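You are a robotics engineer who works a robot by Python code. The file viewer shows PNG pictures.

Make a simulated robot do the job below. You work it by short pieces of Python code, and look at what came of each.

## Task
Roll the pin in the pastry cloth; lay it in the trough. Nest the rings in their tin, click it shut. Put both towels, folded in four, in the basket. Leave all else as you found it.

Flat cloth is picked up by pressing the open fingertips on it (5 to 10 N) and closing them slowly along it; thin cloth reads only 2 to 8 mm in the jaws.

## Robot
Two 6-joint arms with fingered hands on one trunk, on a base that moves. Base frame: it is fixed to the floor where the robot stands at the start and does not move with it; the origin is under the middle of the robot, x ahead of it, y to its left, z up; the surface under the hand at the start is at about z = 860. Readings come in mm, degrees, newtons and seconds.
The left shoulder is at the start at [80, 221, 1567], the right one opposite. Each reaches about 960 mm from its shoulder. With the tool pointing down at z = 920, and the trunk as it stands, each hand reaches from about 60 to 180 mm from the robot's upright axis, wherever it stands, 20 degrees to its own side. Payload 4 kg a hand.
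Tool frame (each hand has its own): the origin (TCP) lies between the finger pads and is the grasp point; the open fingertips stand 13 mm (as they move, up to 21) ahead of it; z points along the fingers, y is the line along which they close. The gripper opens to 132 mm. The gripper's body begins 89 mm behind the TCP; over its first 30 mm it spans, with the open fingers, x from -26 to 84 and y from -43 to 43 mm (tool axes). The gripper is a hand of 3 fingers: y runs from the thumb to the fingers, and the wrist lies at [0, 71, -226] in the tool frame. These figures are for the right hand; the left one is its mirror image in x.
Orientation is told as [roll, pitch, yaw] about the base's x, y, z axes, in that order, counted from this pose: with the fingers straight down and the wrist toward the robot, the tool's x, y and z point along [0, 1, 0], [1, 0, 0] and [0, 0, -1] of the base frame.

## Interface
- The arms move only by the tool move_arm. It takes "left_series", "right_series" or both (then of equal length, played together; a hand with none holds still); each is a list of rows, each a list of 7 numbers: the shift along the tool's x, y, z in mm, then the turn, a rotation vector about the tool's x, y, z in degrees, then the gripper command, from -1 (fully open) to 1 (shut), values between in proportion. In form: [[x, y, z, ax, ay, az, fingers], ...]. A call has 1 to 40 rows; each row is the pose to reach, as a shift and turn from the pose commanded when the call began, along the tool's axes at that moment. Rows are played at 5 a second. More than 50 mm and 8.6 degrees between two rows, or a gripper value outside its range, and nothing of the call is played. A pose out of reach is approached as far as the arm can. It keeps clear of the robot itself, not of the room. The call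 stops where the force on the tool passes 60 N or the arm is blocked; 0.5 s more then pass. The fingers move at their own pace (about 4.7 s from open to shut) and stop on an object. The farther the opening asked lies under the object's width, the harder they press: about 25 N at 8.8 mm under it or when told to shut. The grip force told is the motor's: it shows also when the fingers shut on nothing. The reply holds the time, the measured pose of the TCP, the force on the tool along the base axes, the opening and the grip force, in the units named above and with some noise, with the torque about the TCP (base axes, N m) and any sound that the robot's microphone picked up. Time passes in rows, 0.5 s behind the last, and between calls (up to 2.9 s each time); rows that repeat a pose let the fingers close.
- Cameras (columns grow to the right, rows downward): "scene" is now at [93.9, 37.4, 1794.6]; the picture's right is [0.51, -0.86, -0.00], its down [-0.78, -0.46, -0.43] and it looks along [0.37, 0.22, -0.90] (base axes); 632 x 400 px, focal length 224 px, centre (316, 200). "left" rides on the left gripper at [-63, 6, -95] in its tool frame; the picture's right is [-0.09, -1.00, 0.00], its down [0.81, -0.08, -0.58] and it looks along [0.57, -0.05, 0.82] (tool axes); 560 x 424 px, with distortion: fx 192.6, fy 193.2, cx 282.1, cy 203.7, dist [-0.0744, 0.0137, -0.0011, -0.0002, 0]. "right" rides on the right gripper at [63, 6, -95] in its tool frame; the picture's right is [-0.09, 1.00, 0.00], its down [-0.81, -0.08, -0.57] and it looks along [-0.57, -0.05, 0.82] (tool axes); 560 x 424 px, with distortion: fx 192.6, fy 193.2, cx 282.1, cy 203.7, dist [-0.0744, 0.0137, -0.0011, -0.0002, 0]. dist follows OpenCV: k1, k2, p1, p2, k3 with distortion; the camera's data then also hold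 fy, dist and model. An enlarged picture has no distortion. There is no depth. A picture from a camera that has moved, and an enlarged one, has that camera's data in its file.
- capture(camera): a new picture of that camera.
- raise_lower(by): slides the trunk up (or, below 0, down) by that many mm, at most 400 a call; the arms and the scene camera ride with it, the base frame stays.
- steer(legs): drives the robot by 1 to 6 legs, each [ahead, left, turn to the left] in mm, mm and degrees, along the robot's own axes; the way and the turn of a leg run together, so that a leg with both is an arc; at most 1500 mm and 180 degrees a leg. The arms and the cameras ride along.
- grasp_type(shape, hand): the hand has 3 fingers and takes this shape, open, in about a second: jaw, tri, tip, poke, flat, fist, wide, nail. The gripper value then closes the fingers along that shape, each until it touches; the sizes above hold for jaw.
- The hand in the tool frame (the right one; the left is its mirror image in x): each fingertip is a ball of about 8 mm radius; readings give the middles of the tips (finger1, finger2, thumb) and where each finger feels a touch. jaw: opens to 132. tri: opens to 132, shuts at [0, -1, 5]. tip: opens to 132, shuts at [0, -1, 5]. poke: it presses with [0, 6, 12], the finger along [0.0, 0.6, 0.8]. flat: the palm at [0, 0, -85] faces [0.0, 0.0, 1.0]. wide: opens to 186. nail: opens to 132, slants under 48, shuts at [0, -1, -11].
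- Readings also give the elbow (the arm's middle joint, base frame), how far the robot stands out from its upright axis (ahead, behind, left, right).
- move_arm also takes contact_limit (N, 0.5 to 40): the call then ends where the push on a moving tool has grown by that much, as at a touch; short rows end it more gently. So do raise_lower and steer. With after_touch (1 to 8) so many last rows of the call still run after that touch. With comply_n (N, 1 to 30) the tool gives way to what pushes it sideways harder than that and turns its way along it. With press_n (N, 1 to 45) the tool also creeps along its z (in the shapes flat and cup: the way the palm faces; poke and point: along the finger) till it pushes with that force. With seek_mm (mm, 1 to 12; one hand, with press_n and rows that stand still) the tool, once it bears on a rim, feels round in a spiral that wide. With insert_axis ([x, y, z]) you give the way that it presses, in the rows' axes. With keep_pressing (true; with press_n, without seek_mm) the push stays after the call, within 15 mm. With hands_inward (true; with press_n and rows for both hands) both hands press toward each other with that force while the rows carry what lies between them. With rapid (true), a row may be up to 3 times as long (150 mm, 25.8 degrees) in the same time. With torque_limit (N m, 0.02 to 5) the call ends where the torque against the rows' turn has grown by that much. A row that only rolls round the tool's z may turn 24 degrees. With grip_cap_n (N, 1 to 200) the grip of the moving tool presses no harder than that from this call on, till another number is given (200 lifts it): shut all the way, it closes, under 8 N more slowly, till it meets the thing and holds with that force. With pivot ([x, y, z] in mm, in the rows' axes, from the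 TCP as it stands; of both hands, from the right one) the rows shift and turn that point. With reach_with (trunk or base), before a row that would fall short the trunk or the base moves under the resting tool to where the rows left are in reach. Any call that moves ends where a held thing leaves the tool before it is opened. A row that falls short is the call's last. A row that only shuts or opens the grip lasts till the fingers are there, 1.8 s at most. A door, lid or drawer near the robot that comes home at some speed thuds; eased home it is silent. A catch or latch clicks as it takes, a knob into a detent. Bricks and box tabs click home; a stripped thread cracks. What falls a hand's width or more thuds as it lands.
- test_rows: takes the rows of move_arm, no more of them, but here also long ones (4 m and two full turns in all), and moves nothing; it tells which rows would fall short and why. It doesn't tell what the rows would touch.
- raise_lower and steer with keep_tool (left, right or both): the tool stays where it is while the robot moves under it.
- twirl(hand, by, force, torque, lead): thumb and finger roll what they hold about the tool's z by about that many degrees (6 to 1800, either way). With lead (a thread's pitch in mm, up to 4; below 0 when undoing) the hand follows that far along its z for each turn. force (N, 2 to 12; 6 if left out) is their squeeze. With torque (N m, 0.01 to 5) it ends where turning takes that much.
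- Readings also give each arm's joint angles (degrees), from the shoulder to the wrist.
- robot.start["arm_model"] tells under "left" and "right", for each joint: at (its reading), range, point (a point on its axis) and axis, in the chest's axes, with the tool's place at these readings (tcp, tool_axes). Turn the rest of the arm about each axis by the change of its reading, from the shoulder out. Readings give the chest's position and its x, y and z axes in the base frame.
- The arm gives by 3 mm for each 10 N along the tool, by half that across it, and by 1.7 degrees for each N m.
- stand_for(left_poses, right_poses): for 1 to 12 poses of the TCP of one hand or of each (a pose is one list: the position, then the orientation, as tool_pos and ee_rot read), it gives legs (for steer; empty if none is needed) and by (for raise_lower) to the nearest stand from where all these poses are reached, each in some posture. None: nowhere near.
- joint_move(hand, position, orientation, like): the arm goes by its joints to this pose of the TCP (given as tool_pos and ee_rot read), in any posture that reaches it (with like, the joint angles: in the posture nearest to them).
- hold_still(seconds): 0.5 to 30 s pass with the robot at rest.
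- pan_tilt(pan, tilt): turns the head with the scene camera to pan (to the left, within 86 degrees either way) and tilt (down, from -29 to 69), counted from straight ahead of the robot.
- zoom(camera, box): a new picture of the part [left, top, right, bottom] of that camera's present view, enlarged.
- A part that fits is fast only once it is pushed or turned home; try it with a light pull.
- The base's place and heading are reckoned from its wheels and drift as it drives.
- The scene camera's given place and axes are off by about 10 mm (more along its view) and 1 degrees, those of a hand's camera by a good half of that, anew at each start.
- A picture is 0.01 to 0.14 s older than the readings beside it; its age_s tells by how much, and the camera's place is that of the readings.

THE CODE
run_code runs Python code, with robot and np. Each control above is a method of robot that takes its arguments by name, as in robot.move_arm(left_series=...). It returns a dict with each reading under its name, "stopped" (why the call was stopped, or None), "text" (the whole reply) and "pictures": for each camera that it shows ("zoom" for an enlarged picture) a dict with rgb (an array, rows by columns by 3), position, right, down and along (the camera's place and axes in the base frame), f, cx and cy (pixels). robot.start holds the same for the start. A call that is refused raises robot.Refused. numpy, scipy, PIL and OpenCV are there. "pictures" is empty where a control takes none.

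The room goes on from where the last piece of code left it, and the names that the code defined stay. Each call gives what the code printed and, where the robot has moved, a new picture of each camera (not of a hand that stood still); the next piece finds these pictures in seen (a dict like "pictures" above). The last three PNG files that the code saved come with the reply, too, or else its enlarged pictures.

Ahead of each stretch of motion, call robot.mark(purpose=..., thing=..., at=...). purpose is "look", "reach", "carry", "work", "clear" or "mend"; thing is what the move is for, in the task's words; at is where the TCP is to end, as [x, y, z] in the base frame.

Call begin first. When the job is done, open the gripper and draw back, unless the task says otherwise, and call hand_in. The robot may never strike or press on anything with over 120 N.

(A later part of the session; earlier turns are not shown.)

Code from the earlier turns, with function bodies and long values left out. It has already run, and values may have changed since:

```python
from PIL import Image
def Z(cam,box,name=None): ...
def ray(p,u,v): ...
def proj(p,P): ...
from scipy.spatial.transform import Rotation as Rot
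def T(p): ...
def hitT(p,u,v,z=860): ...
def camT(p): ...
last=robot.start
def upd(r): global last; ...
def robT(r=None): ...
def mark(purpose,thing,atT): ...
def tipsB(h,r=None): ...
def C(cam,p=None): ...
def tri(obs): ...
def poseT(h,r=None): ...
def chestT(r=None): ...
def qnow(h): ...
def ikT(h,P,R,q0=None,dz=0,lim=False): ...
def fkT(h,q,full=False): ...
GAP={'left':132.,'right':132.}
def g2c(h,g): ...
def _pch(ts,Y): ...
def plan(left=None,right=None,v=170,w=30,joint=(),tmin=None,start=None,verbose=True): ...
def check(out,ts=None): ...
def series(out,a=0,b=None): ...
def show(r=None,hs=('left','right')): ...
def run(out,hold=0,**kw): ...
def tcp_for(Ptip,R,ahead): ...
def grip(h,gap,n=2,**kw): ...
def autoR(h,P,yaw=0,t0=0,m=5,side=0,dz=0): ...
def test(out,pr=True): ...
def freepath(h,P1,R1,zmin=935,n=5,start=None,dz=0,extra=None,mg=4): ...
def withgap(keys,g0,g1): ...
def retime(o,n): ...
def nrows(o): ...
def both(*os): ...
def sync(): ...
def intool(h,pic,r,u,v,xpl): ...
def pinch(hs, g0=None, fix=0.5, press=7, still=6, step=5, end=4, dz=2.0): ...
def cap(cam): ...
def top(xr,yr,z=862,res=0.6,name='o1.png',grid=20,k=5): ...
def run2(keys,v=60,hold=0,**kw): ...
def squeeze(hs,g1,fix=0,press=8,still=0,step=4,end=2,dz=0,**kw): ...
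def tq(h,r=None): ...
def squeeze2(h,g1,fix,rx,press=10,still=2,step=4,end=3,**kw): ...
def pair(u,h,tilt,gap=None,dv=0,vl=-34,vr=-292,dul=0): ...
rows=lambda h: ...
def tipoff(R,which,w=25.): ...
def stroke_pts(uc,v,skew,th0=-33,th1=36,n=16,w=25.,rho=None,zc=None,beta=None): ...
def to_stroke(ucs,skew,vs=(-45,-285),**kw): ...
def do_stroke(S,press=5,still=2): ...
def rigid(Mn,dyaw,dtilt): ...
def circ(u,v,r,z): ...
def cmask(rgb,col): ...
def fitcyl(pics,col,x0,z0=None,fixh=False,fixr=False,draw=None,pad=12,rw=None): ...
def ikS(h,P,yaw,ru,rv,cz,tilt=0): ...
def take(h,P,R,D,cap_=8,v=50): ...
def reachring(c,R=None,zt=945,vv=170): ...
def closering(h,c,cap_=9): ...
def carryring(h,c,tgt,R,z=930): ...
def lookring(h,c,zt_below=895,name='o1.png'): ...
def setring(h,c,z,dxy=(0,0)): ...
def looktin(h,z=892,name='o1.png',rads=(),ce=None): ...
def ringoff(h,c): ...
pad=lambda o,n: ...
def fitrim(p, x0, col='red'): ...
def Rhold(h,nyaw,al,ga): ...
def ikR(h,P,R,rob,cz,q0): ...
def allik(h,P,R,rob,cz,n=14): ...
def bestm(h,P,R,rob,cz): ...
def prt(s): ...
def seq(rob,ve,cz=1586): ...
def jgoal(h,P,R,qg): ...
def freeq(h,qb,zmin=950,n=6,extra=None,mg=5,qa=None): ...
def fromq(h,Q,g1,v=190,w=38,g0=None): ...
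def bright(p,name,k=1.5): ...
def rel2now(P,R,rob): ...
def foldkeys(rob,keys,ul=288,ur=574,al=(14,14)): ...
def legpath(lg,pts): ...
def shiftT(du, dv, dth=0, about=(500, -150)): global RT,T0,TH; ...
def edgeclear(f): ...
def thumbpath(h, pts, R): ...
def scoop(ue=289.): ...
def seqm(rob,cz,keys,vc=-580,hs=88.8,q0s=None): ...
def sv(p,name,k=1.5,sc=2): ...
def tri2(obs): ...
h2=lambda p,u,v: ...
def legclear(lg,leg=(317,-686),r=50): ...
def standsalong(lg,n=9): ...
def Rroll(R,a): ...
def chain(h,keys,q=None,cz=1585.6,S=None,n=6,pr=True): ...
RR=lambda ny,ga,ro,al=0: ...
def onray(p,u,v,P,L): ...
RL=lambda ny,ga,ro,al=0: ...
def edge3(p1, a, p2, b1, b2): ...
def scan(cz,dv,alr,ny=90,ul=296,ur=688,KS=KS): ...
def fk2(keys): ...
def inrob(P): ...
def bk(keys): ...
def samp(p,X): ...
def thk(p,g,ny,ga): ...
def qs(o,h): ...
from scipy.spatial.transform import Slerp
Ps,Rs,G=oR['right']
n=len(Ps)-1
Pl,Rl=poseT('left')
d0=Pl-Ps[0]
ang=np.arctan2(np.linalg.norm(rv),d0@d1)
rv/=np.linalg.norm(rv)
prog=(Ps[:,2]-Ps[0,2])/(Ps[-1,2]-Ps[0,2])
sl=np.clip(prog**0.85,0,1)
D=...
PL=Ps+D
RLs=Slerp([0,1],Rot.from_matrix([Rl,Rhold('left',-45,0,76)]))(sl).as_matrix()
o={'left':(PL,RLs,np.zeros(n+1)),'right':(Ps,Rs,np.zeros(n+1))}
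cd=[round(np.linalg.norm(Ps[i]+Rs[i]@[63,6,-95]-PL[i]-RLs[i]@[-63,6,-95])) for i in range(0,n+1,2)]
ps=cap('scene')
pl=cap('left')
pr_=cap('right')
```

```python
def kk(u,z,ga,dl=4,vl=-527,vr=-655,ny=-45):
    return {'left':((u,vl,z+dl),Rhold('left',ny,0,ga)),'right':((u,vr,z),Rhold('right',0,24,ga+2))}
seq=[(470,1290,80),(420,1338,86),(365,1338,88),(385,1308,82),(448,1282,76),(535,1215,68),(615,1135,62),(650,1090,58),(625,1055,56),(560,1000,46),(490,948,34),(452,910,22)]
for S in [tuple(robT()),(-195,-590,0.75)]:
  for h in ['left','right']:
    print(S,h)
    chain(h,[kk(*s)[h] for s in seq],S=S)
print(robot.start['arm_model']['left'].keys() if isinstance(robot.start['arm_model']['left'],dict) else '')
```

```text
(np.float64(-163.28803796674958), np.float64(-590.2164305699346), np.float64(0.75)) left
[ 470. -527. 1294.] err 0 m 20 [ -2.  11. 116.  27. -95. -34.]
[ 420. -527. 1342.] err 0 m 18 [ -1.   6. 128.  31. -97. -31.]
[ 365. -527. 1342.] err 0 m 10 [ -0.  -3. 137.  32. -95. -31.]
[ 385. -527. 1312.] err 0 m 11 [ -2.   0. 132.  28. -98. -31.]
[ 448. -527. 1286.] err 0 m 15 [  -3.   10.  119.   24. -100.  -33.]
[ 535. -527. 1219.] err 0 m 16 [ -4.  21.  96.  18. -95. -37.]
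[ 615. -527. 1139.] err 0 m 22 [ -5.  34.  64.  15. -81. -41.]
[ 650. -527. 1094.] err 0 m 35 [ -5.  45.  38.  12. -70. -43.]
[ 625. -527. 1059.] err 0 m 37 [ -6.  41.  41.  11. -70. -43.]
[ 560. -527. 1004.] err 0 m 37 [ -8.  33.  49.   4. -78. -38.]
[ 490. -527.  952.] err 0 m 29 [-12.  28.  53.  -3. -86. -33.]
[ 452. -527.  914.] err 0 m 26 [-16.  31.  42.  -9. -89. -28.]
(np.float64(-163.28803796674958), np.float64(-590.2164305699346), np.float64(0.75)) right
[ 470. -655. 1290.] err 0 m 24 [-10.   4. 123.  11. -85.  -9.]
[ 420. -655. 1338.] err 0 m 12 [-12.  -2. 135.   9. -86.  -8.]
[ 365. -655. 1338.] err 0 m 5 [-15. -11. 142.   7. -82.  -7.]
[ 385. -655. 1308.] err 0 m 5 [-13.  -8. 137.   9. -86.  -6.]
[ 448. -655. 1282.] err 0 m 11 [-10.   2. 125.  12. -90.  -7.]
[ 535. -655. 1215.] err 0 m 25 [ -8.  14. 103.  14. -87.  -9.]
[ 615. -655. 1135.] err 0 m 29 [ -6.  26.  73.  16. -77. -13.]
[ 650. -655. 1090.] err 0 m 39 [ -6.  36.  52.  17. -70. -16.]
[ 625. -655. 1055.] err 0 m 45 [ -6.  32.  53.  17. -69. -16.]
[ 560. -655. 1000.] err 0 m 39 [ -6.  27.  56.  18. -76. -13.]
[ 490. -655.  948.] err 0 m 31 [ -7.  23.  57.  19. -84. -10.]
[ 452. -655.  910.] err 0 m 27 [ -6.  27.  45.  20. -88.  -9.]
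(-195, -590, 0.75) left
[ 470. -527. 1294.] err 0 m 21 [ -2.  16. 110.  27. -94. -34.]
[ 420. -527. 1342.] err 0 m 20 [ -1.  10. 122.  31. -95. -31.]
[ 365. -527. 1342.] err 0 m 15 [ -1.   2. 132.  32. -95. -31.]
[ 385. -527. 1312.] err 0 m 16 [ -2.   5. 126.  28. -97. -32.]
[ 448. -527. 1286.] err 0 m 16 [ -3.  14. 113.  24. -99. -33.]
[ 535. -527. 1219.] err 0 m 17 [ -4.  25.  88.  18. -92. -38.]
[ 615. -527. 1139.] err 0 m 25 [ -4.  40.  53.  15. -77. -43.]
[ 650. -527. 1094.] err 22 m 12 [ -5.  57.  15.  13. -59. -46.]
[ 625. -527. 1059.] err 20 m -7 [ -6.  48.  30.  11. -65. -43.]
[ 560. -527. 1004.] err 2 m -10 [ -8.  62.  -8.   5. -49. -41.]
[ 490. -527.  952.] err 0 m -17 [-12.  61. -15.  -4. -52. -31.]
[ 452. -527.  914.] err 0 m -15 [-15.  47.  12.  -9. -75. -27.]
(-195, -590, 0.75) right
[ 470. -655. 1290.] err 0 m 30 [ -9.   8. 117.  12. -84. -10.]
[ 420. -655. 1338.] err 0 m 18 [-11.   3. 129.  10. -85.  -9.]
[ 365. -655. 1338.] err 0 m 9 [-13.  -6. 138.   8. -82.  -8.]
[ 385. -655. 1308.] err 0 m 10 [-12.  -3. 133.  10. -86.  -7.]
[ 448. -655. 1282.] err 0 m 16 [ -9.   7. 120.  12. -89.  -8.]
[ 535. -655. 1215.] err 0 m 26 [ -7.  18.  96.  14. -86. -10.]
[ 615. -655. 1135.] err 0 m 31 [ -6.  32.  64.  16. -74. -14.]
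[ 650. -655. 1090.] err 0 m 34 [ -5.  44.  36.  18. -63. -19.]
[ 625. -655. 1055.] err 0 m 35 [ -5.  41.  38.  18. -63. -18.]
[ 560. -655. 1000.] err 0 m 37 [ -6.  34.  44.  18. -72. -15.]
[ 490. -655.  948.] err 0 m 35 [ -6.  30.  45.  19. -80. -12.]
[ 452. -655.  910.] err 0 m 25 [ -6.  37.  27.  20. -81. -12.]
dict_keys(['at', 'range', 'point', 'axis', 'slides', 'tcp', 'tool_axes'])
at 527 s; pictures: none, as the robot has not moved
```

```python
mark('mend','blue towel',(385,-591,1336))
upd(robot.raise_lower(by=38));show()
def K2(seq,**kw):
    return dict(left=[kk(*s,**kw)['left']+(0,) for s in seq],right=[kk(*s,**kw)['right']+(0,) for s in seq])
o=plan(**K2([(455,1305,82),(385,1336,88)],dl=5),v=[90,70],w=20)
ok=test(o);print(ok)
if ok: run(o,hold=3)
ps=cap('scene');p=Z('scene',[270,110,380,240],'o1.png')
sv(cap('left'),'o2.png');sv(cap('right'),'o3.png')
```

```text
left T [ 478.7 -527.2 1242.8] z-axis [ 69. -68. -25.] F [-2.   1.8  0.8] gap 5.4 grip 24.8 q [ -3.3  10.2 111.1  23.1 -92.7 -35.3]
  right T [ 479.4 -654.4 1242.4] z-axis [ 89.  41. -19.] F [-1.5  0.4  0.5] gap 8.6 grip 25.2 q [ -8.8   3.4 117.6  12.6 -83.9  -9.8]
  t 527.9 chest z 1584.9 stopped None {}
left rows 10 keys [4, 10] min margin 13.1 at 10 [ -0.9  -0.2 133.9  31.7 -94.6 -30.5] ikerr 0.0 max dq 3 end q [ -0.9  -0.2 133.9  31.7 -94.6 -30.5] zmin 1243 wrist umax 336 zmin 1367
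right rows 10 keys [4, 10] min margin 7.2 at 10 [-13.   -8.3 139.8   8.  -82.1  -7.9] ikerr 0.0 max dq 3 end q [-13.   -8.3 139.8   8.  -82.1  -7.9] zmin 1242 wrist umax 293 zmin 1355
True
  left T [ 383.7 -526.7 1341. ] z-axis [ 70. -71.  -3.] F [-2.   2.6  1.3] gap 5.1 grip 24.5 q [ -1.2  -0.8 134.6  31.7 -94.2 -30.6]
  right T [ 384.6 -655.4 1337.3] z-axis [91. 41.  0.] F [-1.2  0.5  0.8] gap 8.6 grip 24.6 q [-12.7  -8.7 140.5   8.2 -82.2  -7.9]
  t 531.2 chest z 1584.9 stopped None {'left_mean force': [-2.67, 1.55, 1.43], 'right_mean force': [-1.34, -0.38, 0.89], "left joints allow a turn about the tool's z of": [120.0, -220.0], "right joints allow a turn about the tool's z of": [180.0, -160.0]}
at 533 s; pictures: scene, right, left, o1.png, o2.png, o3.png
```

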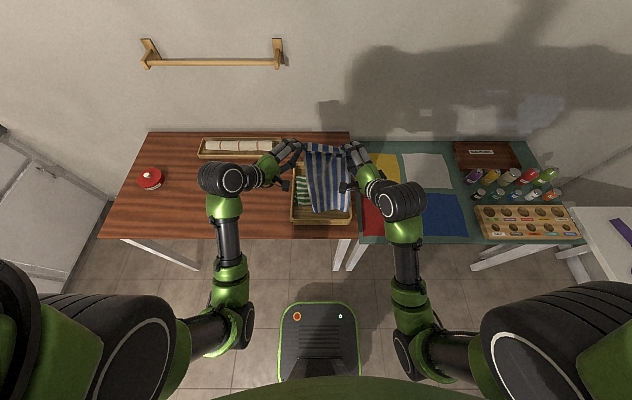

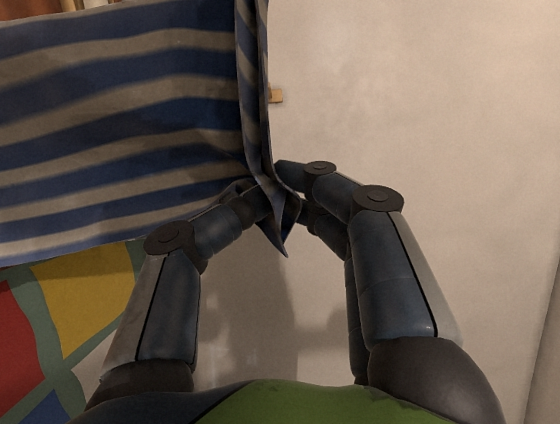

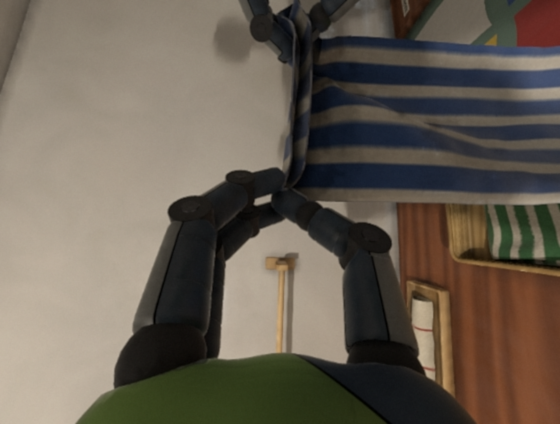

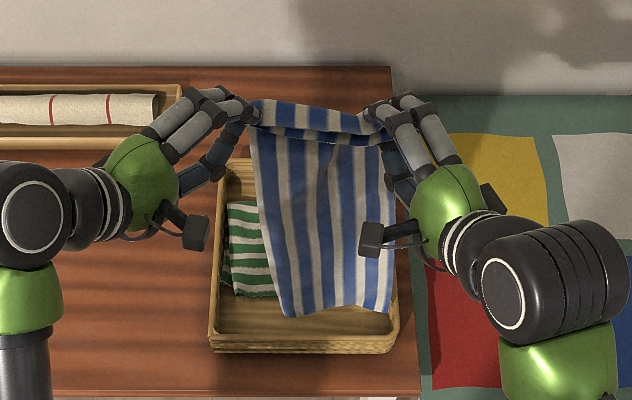

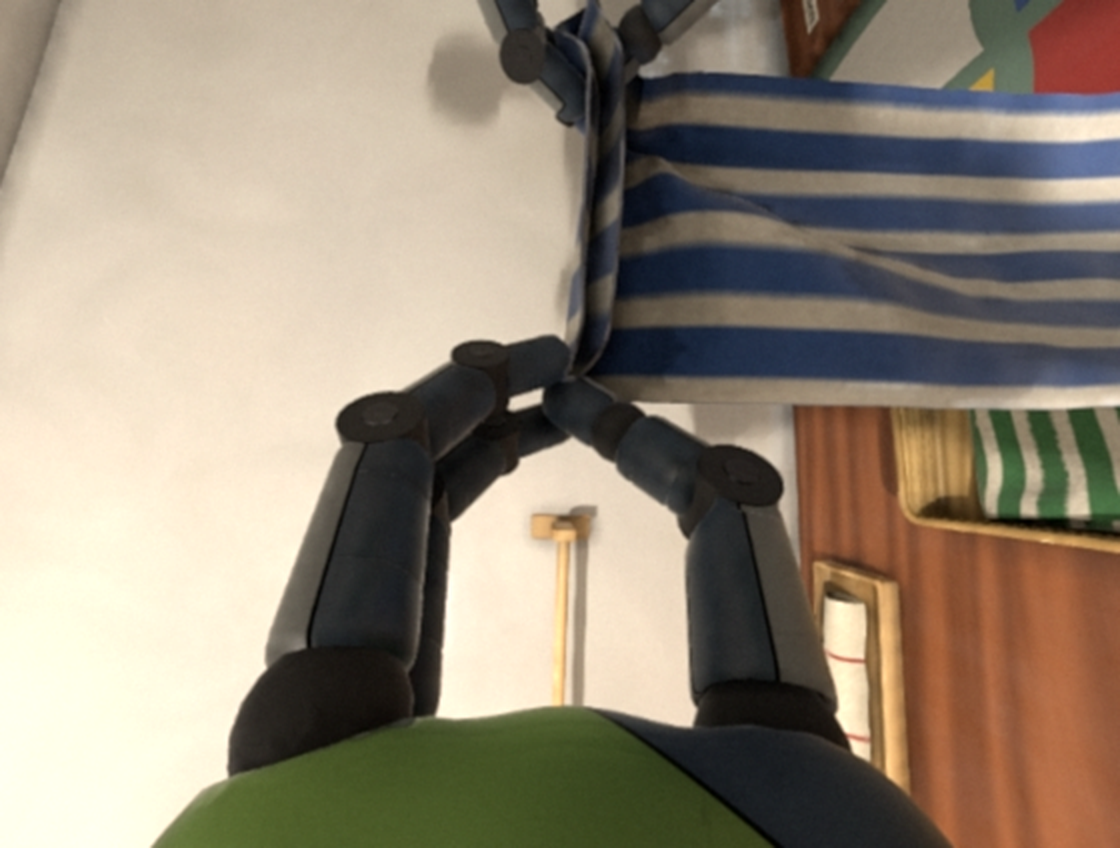

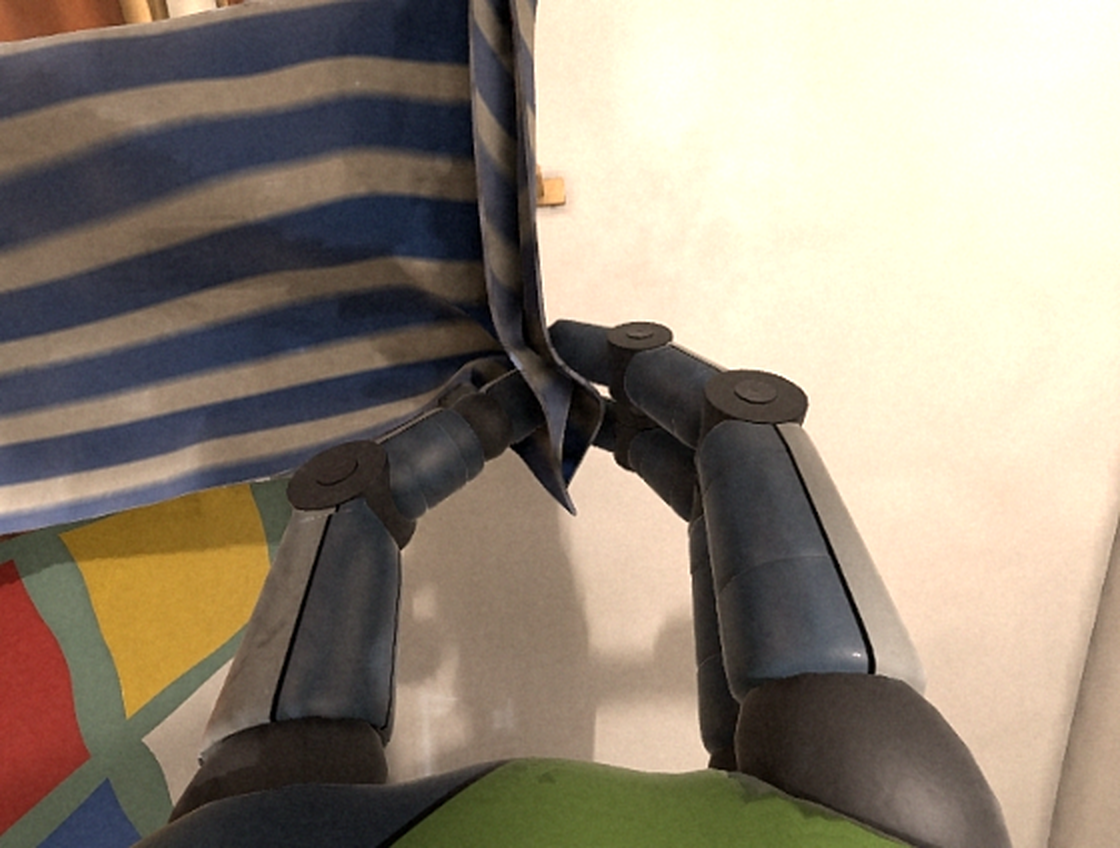

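```python
p=C('scene',Z('scene',[285,135,375,230]));sv(p,'o1.png',k=1.3,sc=2)
print(p['rgb'].shape)
ts=top((300,720),(-760,-400),z=892,name='o2.png')
pz=p
```

```text
(400, 632, 3)
at 533 s; pictures: o1.png, o2.png
```

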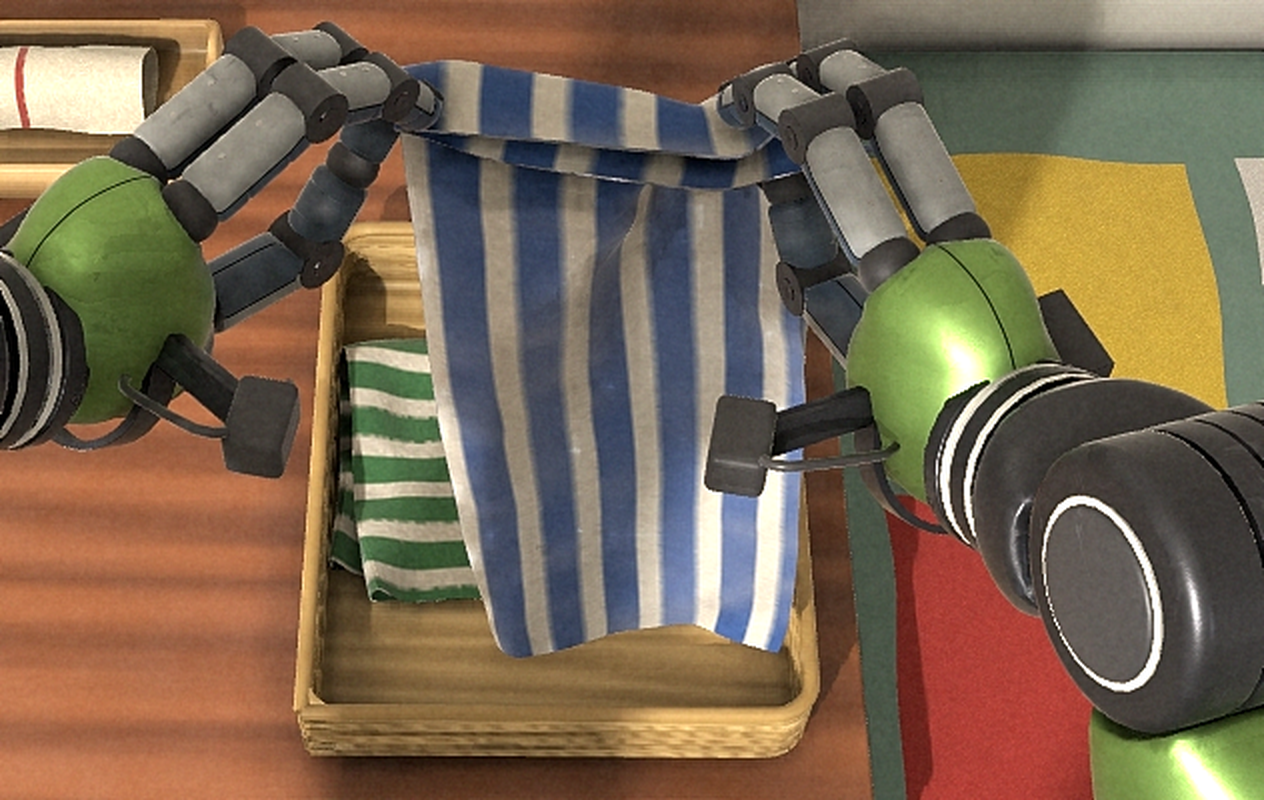

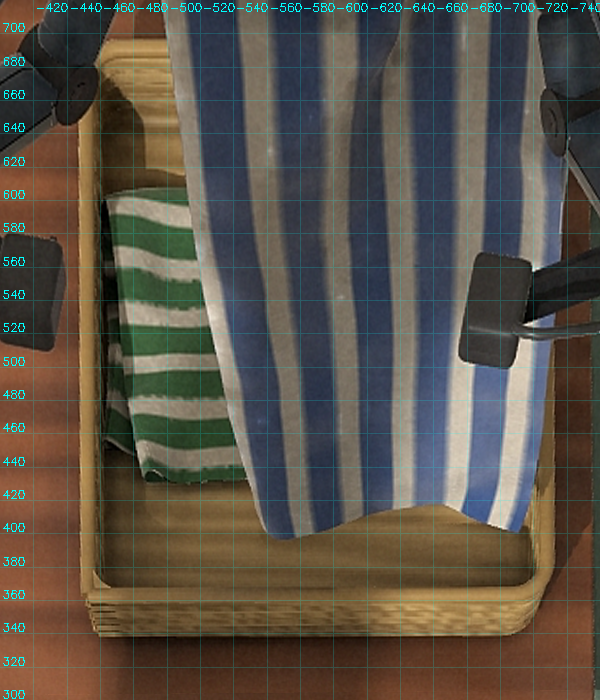

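```python
def K3(seq,ny=-45):
    L=[];R_=[]
    for u,z,ga,dv,dl,du in seq:
        L.append(((u+du,-527+dv,z+dl),Rhold('left',ny,0,ga),0))
        R_.append(((u,-655+dv,z),Rhold('right',0,24,ga+2),0))
    return dict(left=L,right=R_)
seq=[(377,1331,88,20,9,0),(388,1305,83,20,9,0),(450,1279,77,15,8,1),(535,1212,68,10,6,3),(608,1134,62,8,5,4)]
o=plan(**K3(seq),v=[28,45,85,120,110],w=20)
ok=test(o);print(ok)
if ok:
    mark('mend','blue towel',(610,-583,1136))
    run(o,hold=2)
    ts=top((300,720),(-760,-400),z=880,name='o1.png')
    sv(cap('left'),'o2.png');sv(cap('right'),'o3.png')
```

```text
left rows 24 keys [5, 9, 14, 19, 24] min margin 12.2 at 5 [  2.8  -1.2 134.8  34.1 -96.  -32.9] ikerr 0.0 max dq 7 end q [ -4.   33.   65.9  14.6 -82.4 -41.4] zmin 1139 wrist umax 495 zmin 1307
right rows 24 keys [5, 9, 14, 19, 24] min margin 7.2 at 1 [-13.4  -8.2 139.8   7.7 -82.1  -7.5] ikerr 0.0 max dq 7 end q [ -6.9  25.3  75.2  15.6 -77.5 -12.2] zmin 1134 wrist umax 454 zmin 1288
True
  left T [ 611.5 -518.7 1139. ] z-axis [ 63. -62. -47.] F [-1.3  0.3  1.7] gap 4.5 grip 24.7 q [ -4.3  31.7  68.6  14.3 -83.2 -40.6]
  right T [ 607.1 -647.  1133.5] z-axis [ 82.  41. -40.] F [-1.1  0.9  1. ] gap 8.6 grip 25.1 q [ -6.7  24.2  77.3  15.9 -78.3 -12.3]
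  t 538.4 chest z 1584.9 stopped None {'left_mean force': [-1.29, -0.27, 1.03], 'right_mean force': [-1.29, 0.89, 0.79], "left joints allow a turn about the tool's z of": [110.0, -220.0], "right joints allow a turn about the tool's z of": [180.0, -140.0]}
at 539 s; pictures: scene, right, left, o1.png, o2.png, o3.png
```

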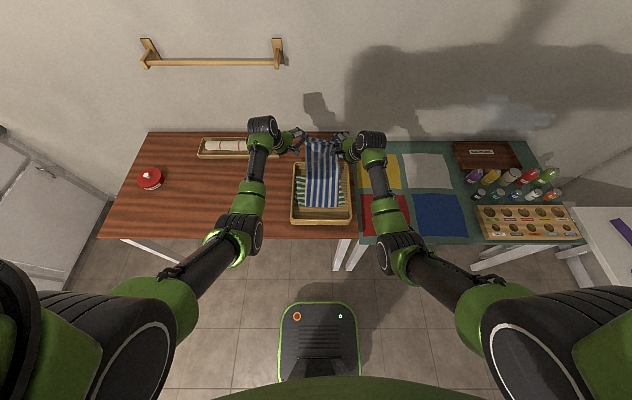

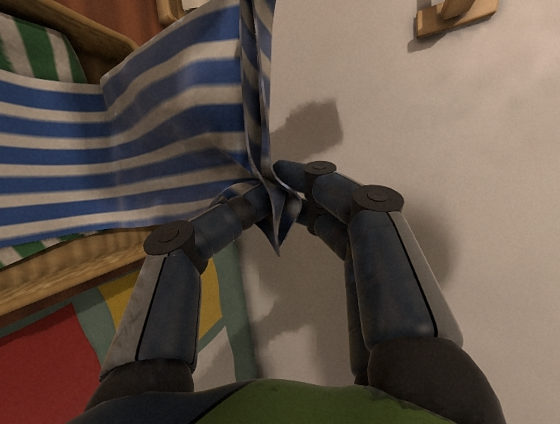

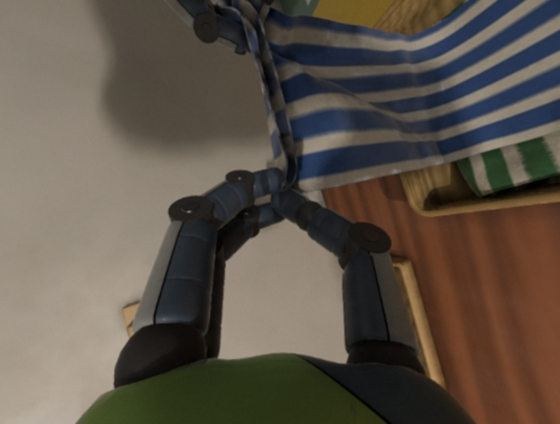

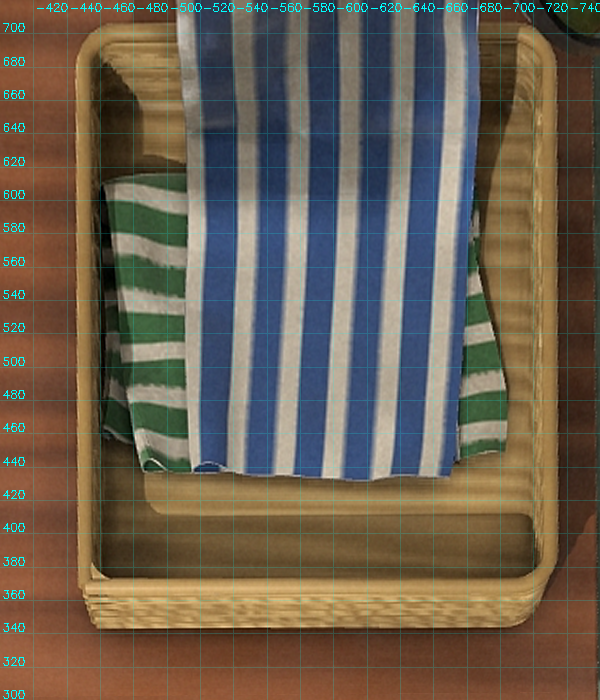

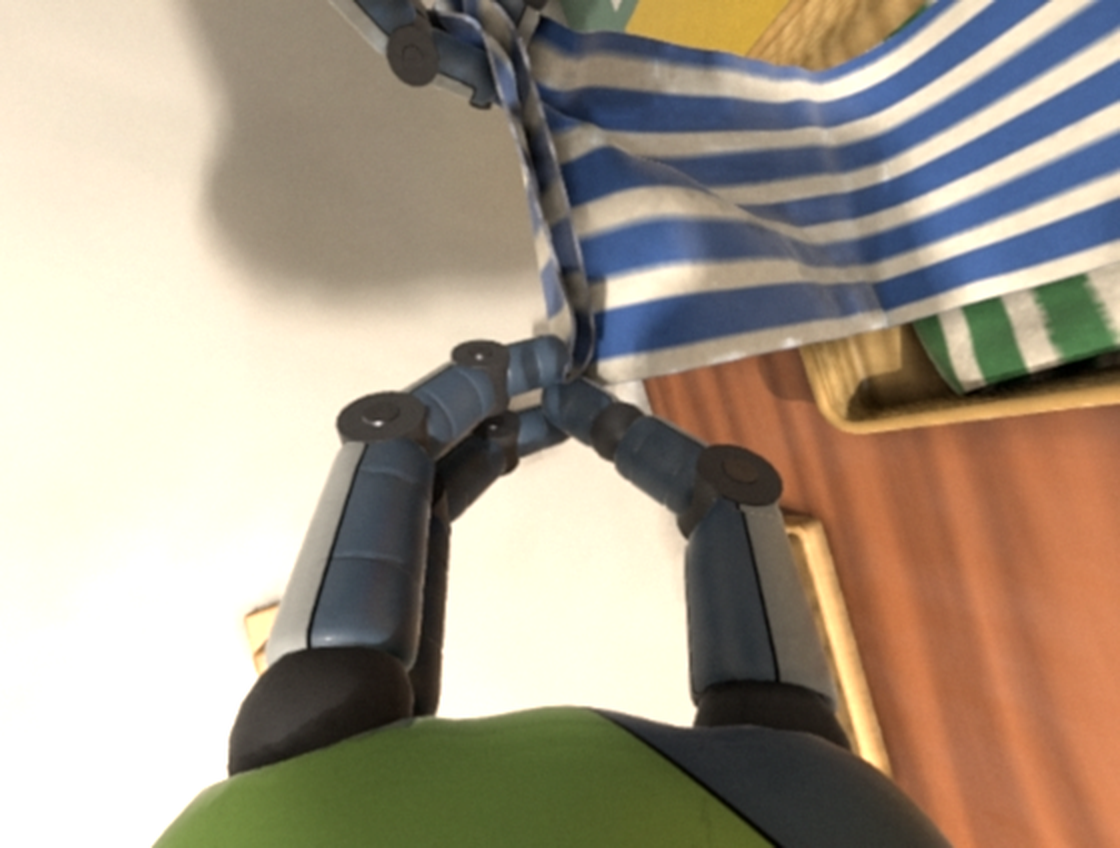

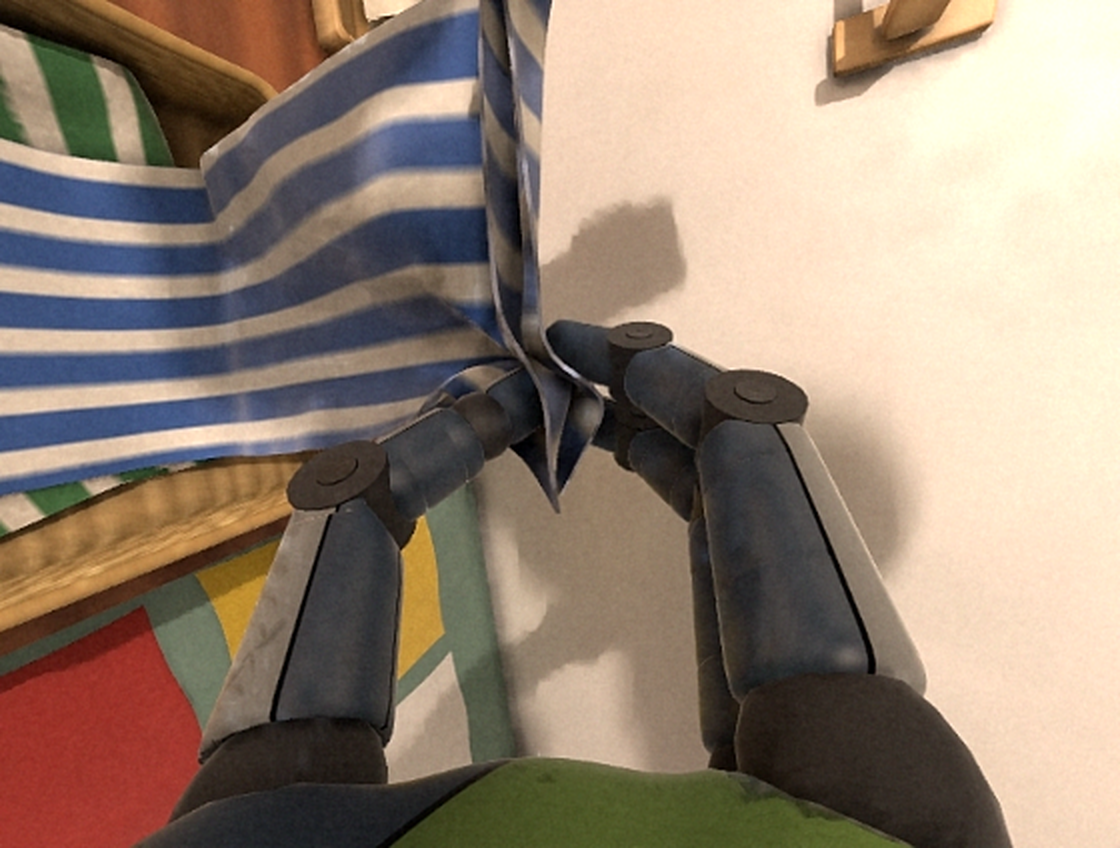

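```python
from PIL import ImageDraw
p=C('scene',Z('scene',[285,120,365,170]))
im=Image.fromarray(np.clip(p['rgb']*1.3,0,255).astype(np.uint8)).resize((1264,800),Image.LANCZOS);d=ImageDraw.Draw(im)
for h in ['left','right']:
    for X in tipsB(h):
        u,v=proj(p,X)[0]*2; d.ellipse([u-4,v-4,u+4,v+4],outline='red',width=2)
im.save('o1.png')
pl=cap('left');pr_=cap('right');sv(pl,'o2.png')
pb=C('scene',Z('scene',[280,152,370,230]));sv(pb,'o3.png',k=1.3)
```

```text
at 539 s; pictures: o1.png, o2.png, o3.png
```

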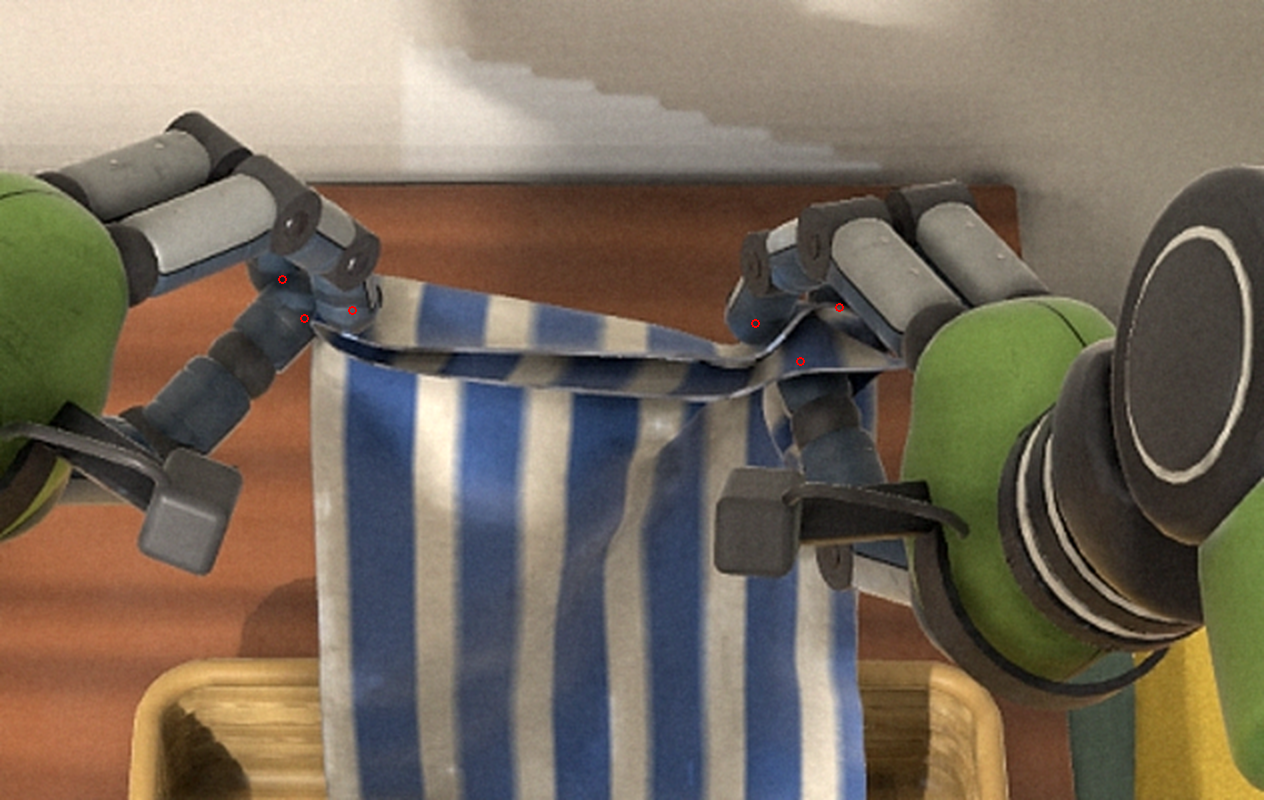

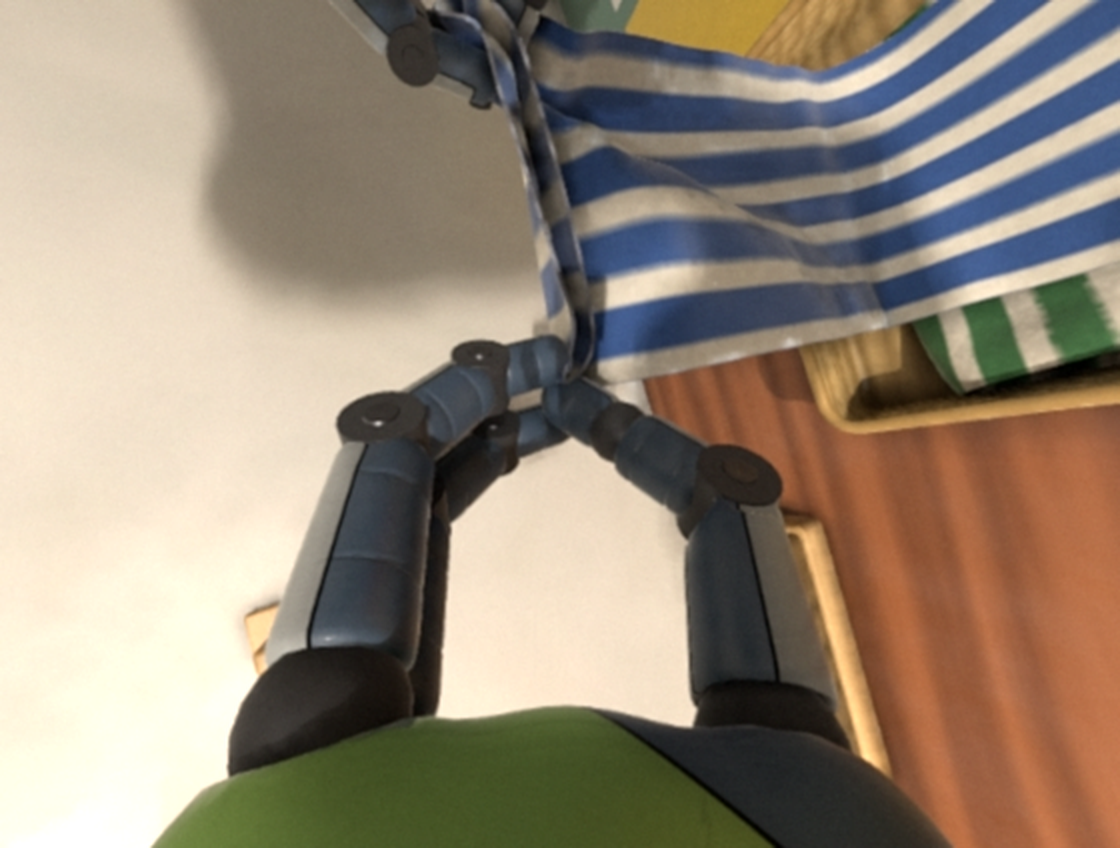

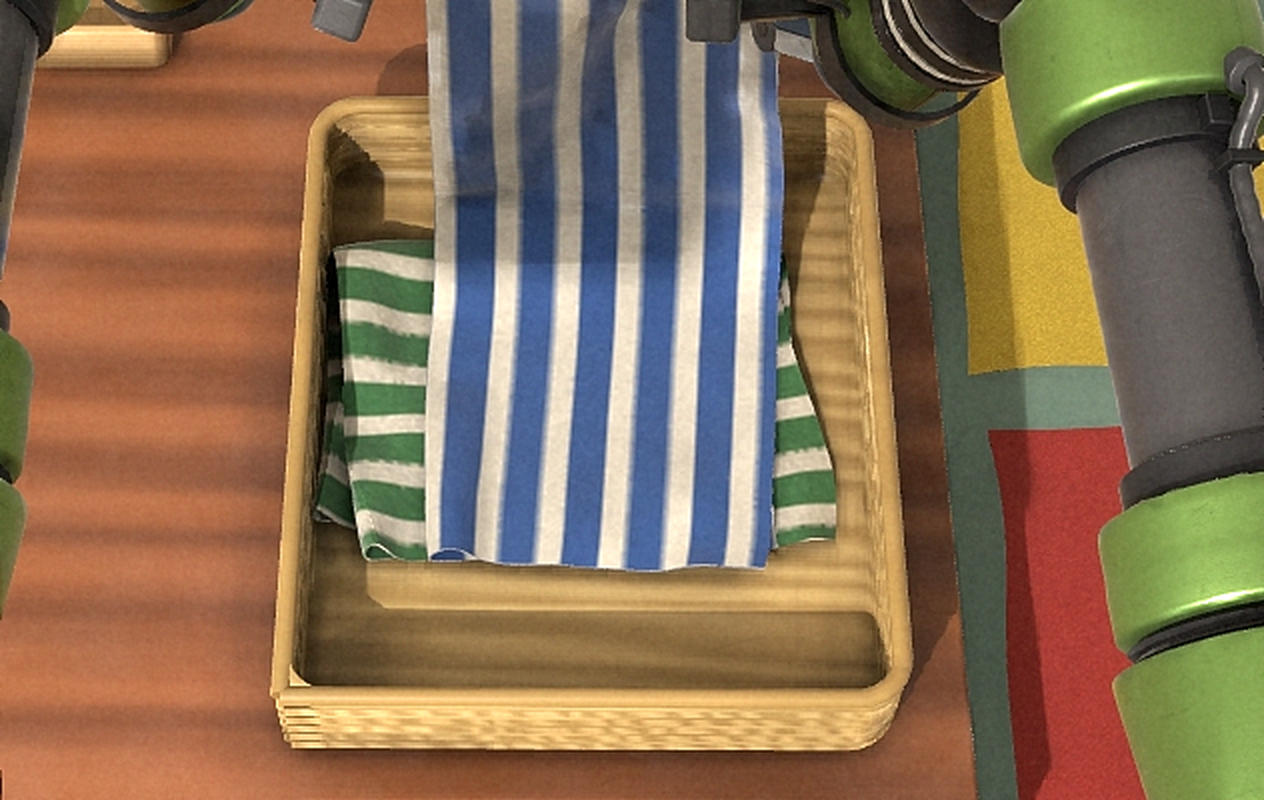

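```python
print('rim inner', [hitT(*h2(pb,x,y),928).round() for x,y in [(400,113),(800,116),(290,686),(860,688),(326,150),(288,660),(860,150),(896,650)]])
print('floor far', [hitT(*h2(pb,x,y),865).round() for x,y in [(400,200),(800,205)]])
print('edge', [hitT(*h2(pb,x,y),z).round() for x,y,z in [(428,556,882),(500,562,878),(640,570,876),(767,567,876)]])
print('left edge',[hitT(*h2(pb,x,y),885).round() for x,y in [(426,450),(430,330)]],'right',[hitT(*h2(pb,x,y),878).round() for x,y in [(775,450),(778,330)]])
print('mid left',tri2([h2(pb,435,195),h2(pl,886,322),h2(pr_,202,156)]))
print('green FL',tri2([h2(pb,335,248),h2(pl,962,390)]))
print('rim FL',tri2([h2(pb,320,108),h2(pl,835,428)]))
# thumb knuckle in left tool frame
P,R=poseT('left')
for nm,(x,y),X in [('knuckle',(738,480),-10),('kn outer',(783,490),-10),('distal',(615,428),-9),('base',(835,705),-5),('f knuckle',(378,415),-23)]:
    o_,d_=ray(camT(pl),x/2,y/2);o_=R.T@(o_-P);d_=R.T@d_;print(nm,(o_+d_*(X-o_[0])/d_[0]).round())
```

```text
rim inner [array([ 657., -496.,  928.]), array([ 657., -692.,  928.]), array([ 351., -462.,  928.]), array([ 352., -704.,  928.]), array([ 635., -461.,  928.]), array([ 363., -460.,  928.]), array([ 636., -720.,  928.]), array([ 370., -720.,  928.])]
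floor far [array([ 651., -493.,  865.]), array([ 649., -697.,  865.])]
edge [array([ 438., -515.,  882.]), array([ 437., -548.,  878.]), array([ 434., -613.,  876.]), array([ 436., -672.,  876.])]
left edge [array([ 492., -513.,  885.]), array([ 559., -512.,  885.])] right [array([ 497., -677.,  878.]), array([ 565., -682.,  878.])]
mid left (array([ 610.5, -517.9,  926.3]), [[3.1, -0.9], [1.0, 2.2], [-0.9, -0.3]])
green FL (array([ 595.9, -468.2,  900.6]), [[2.8, 0.2], [0.6, 2.3]])
rim FL (array([ 658.7, -460.8,  928.5]), [[3.7, 0.9], [0.2, 2.8]])
knuckle [-10. -37. -42.]
kn outer [-10. -46. -44.]
distal [ -9. -11. -25.]
base [ -5. -39. -83.]
f knuckle [-23.  37. -44.]
at 539 s; pictures: none, as the robot has not moved
```

```python
seq=[(636,1098,58,8,4,4),(632,1072,56,8,4,4),(598,1034,51,8,3,4),(548,987,43,8,2,3),(492,938,32,8,0,2)]
o=plan(**K3(seq),v=[70,60,75,85,75],w=20)
ok=test(o);print(ok)
if ok:
    mark('work','blue towel',(493,-583,938))
    run(o,hold=2)
    ts=top((300,720),(-760,-400),z=888,name='o1.png')
    pl=cap('left');pr_=cap('right');sv(pl,'o2.png');sv(pr_,'o3.png')
```

```text
left rows 22 keys [4, 7, 11, 16, 22] min margin 30.9 at 22 [-12.2  29.8  47.6  -4.3 -84.1 -32.7] ikerr 0.0 max dq 7 end q [-12.2  29.8  47.6  -4.3 -84.1 -32.7] zmin 938 wrist umax 532 zmin 1167
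right rows 22 keys [4, 7, 11, 16, 22] min margin 31.3 at 22 [ -7.2  24.9  52.5  19.2 -83.7 -10. ] ikerr 0.0 max dq 5 end q [ -7.2  24.9  52.5  19.2 -83.7 -10. ] zmin 938 wrist umax 495 zmin 1148
True
  left T [ 493.6 -519.1  937.8] z-axis [ 37. -38. -85.] F [-0.6 -3.5  1.4] gap 4.5 grip 24.8 q [-12.4  29.4  48.7  -4.4 -85.1 -32.8]
  right T [ 492.1 -646.8  937. ] z-axis [ 51.  40. -76.] F [-0.4  3.7 -0.1] gap 8.6 grip 25.2 q [ -7.1  24.1  53.9  19.1 -84.1  -9.7]
  t 543.7 chest z 1584.9 stopped None {'left_mean force': [0.65, -3.53, 1.46], 'right_mean force': [-1.82, 3.25, -0.19], "left joints allow a turn about the tool's z of": [120.0, -210.0], "right joints allow a turn about the tool's z of": [180.0, -160.0]}
at 544 s; pictures: scene, right, left, o1.png, o2.png, o3.png
```

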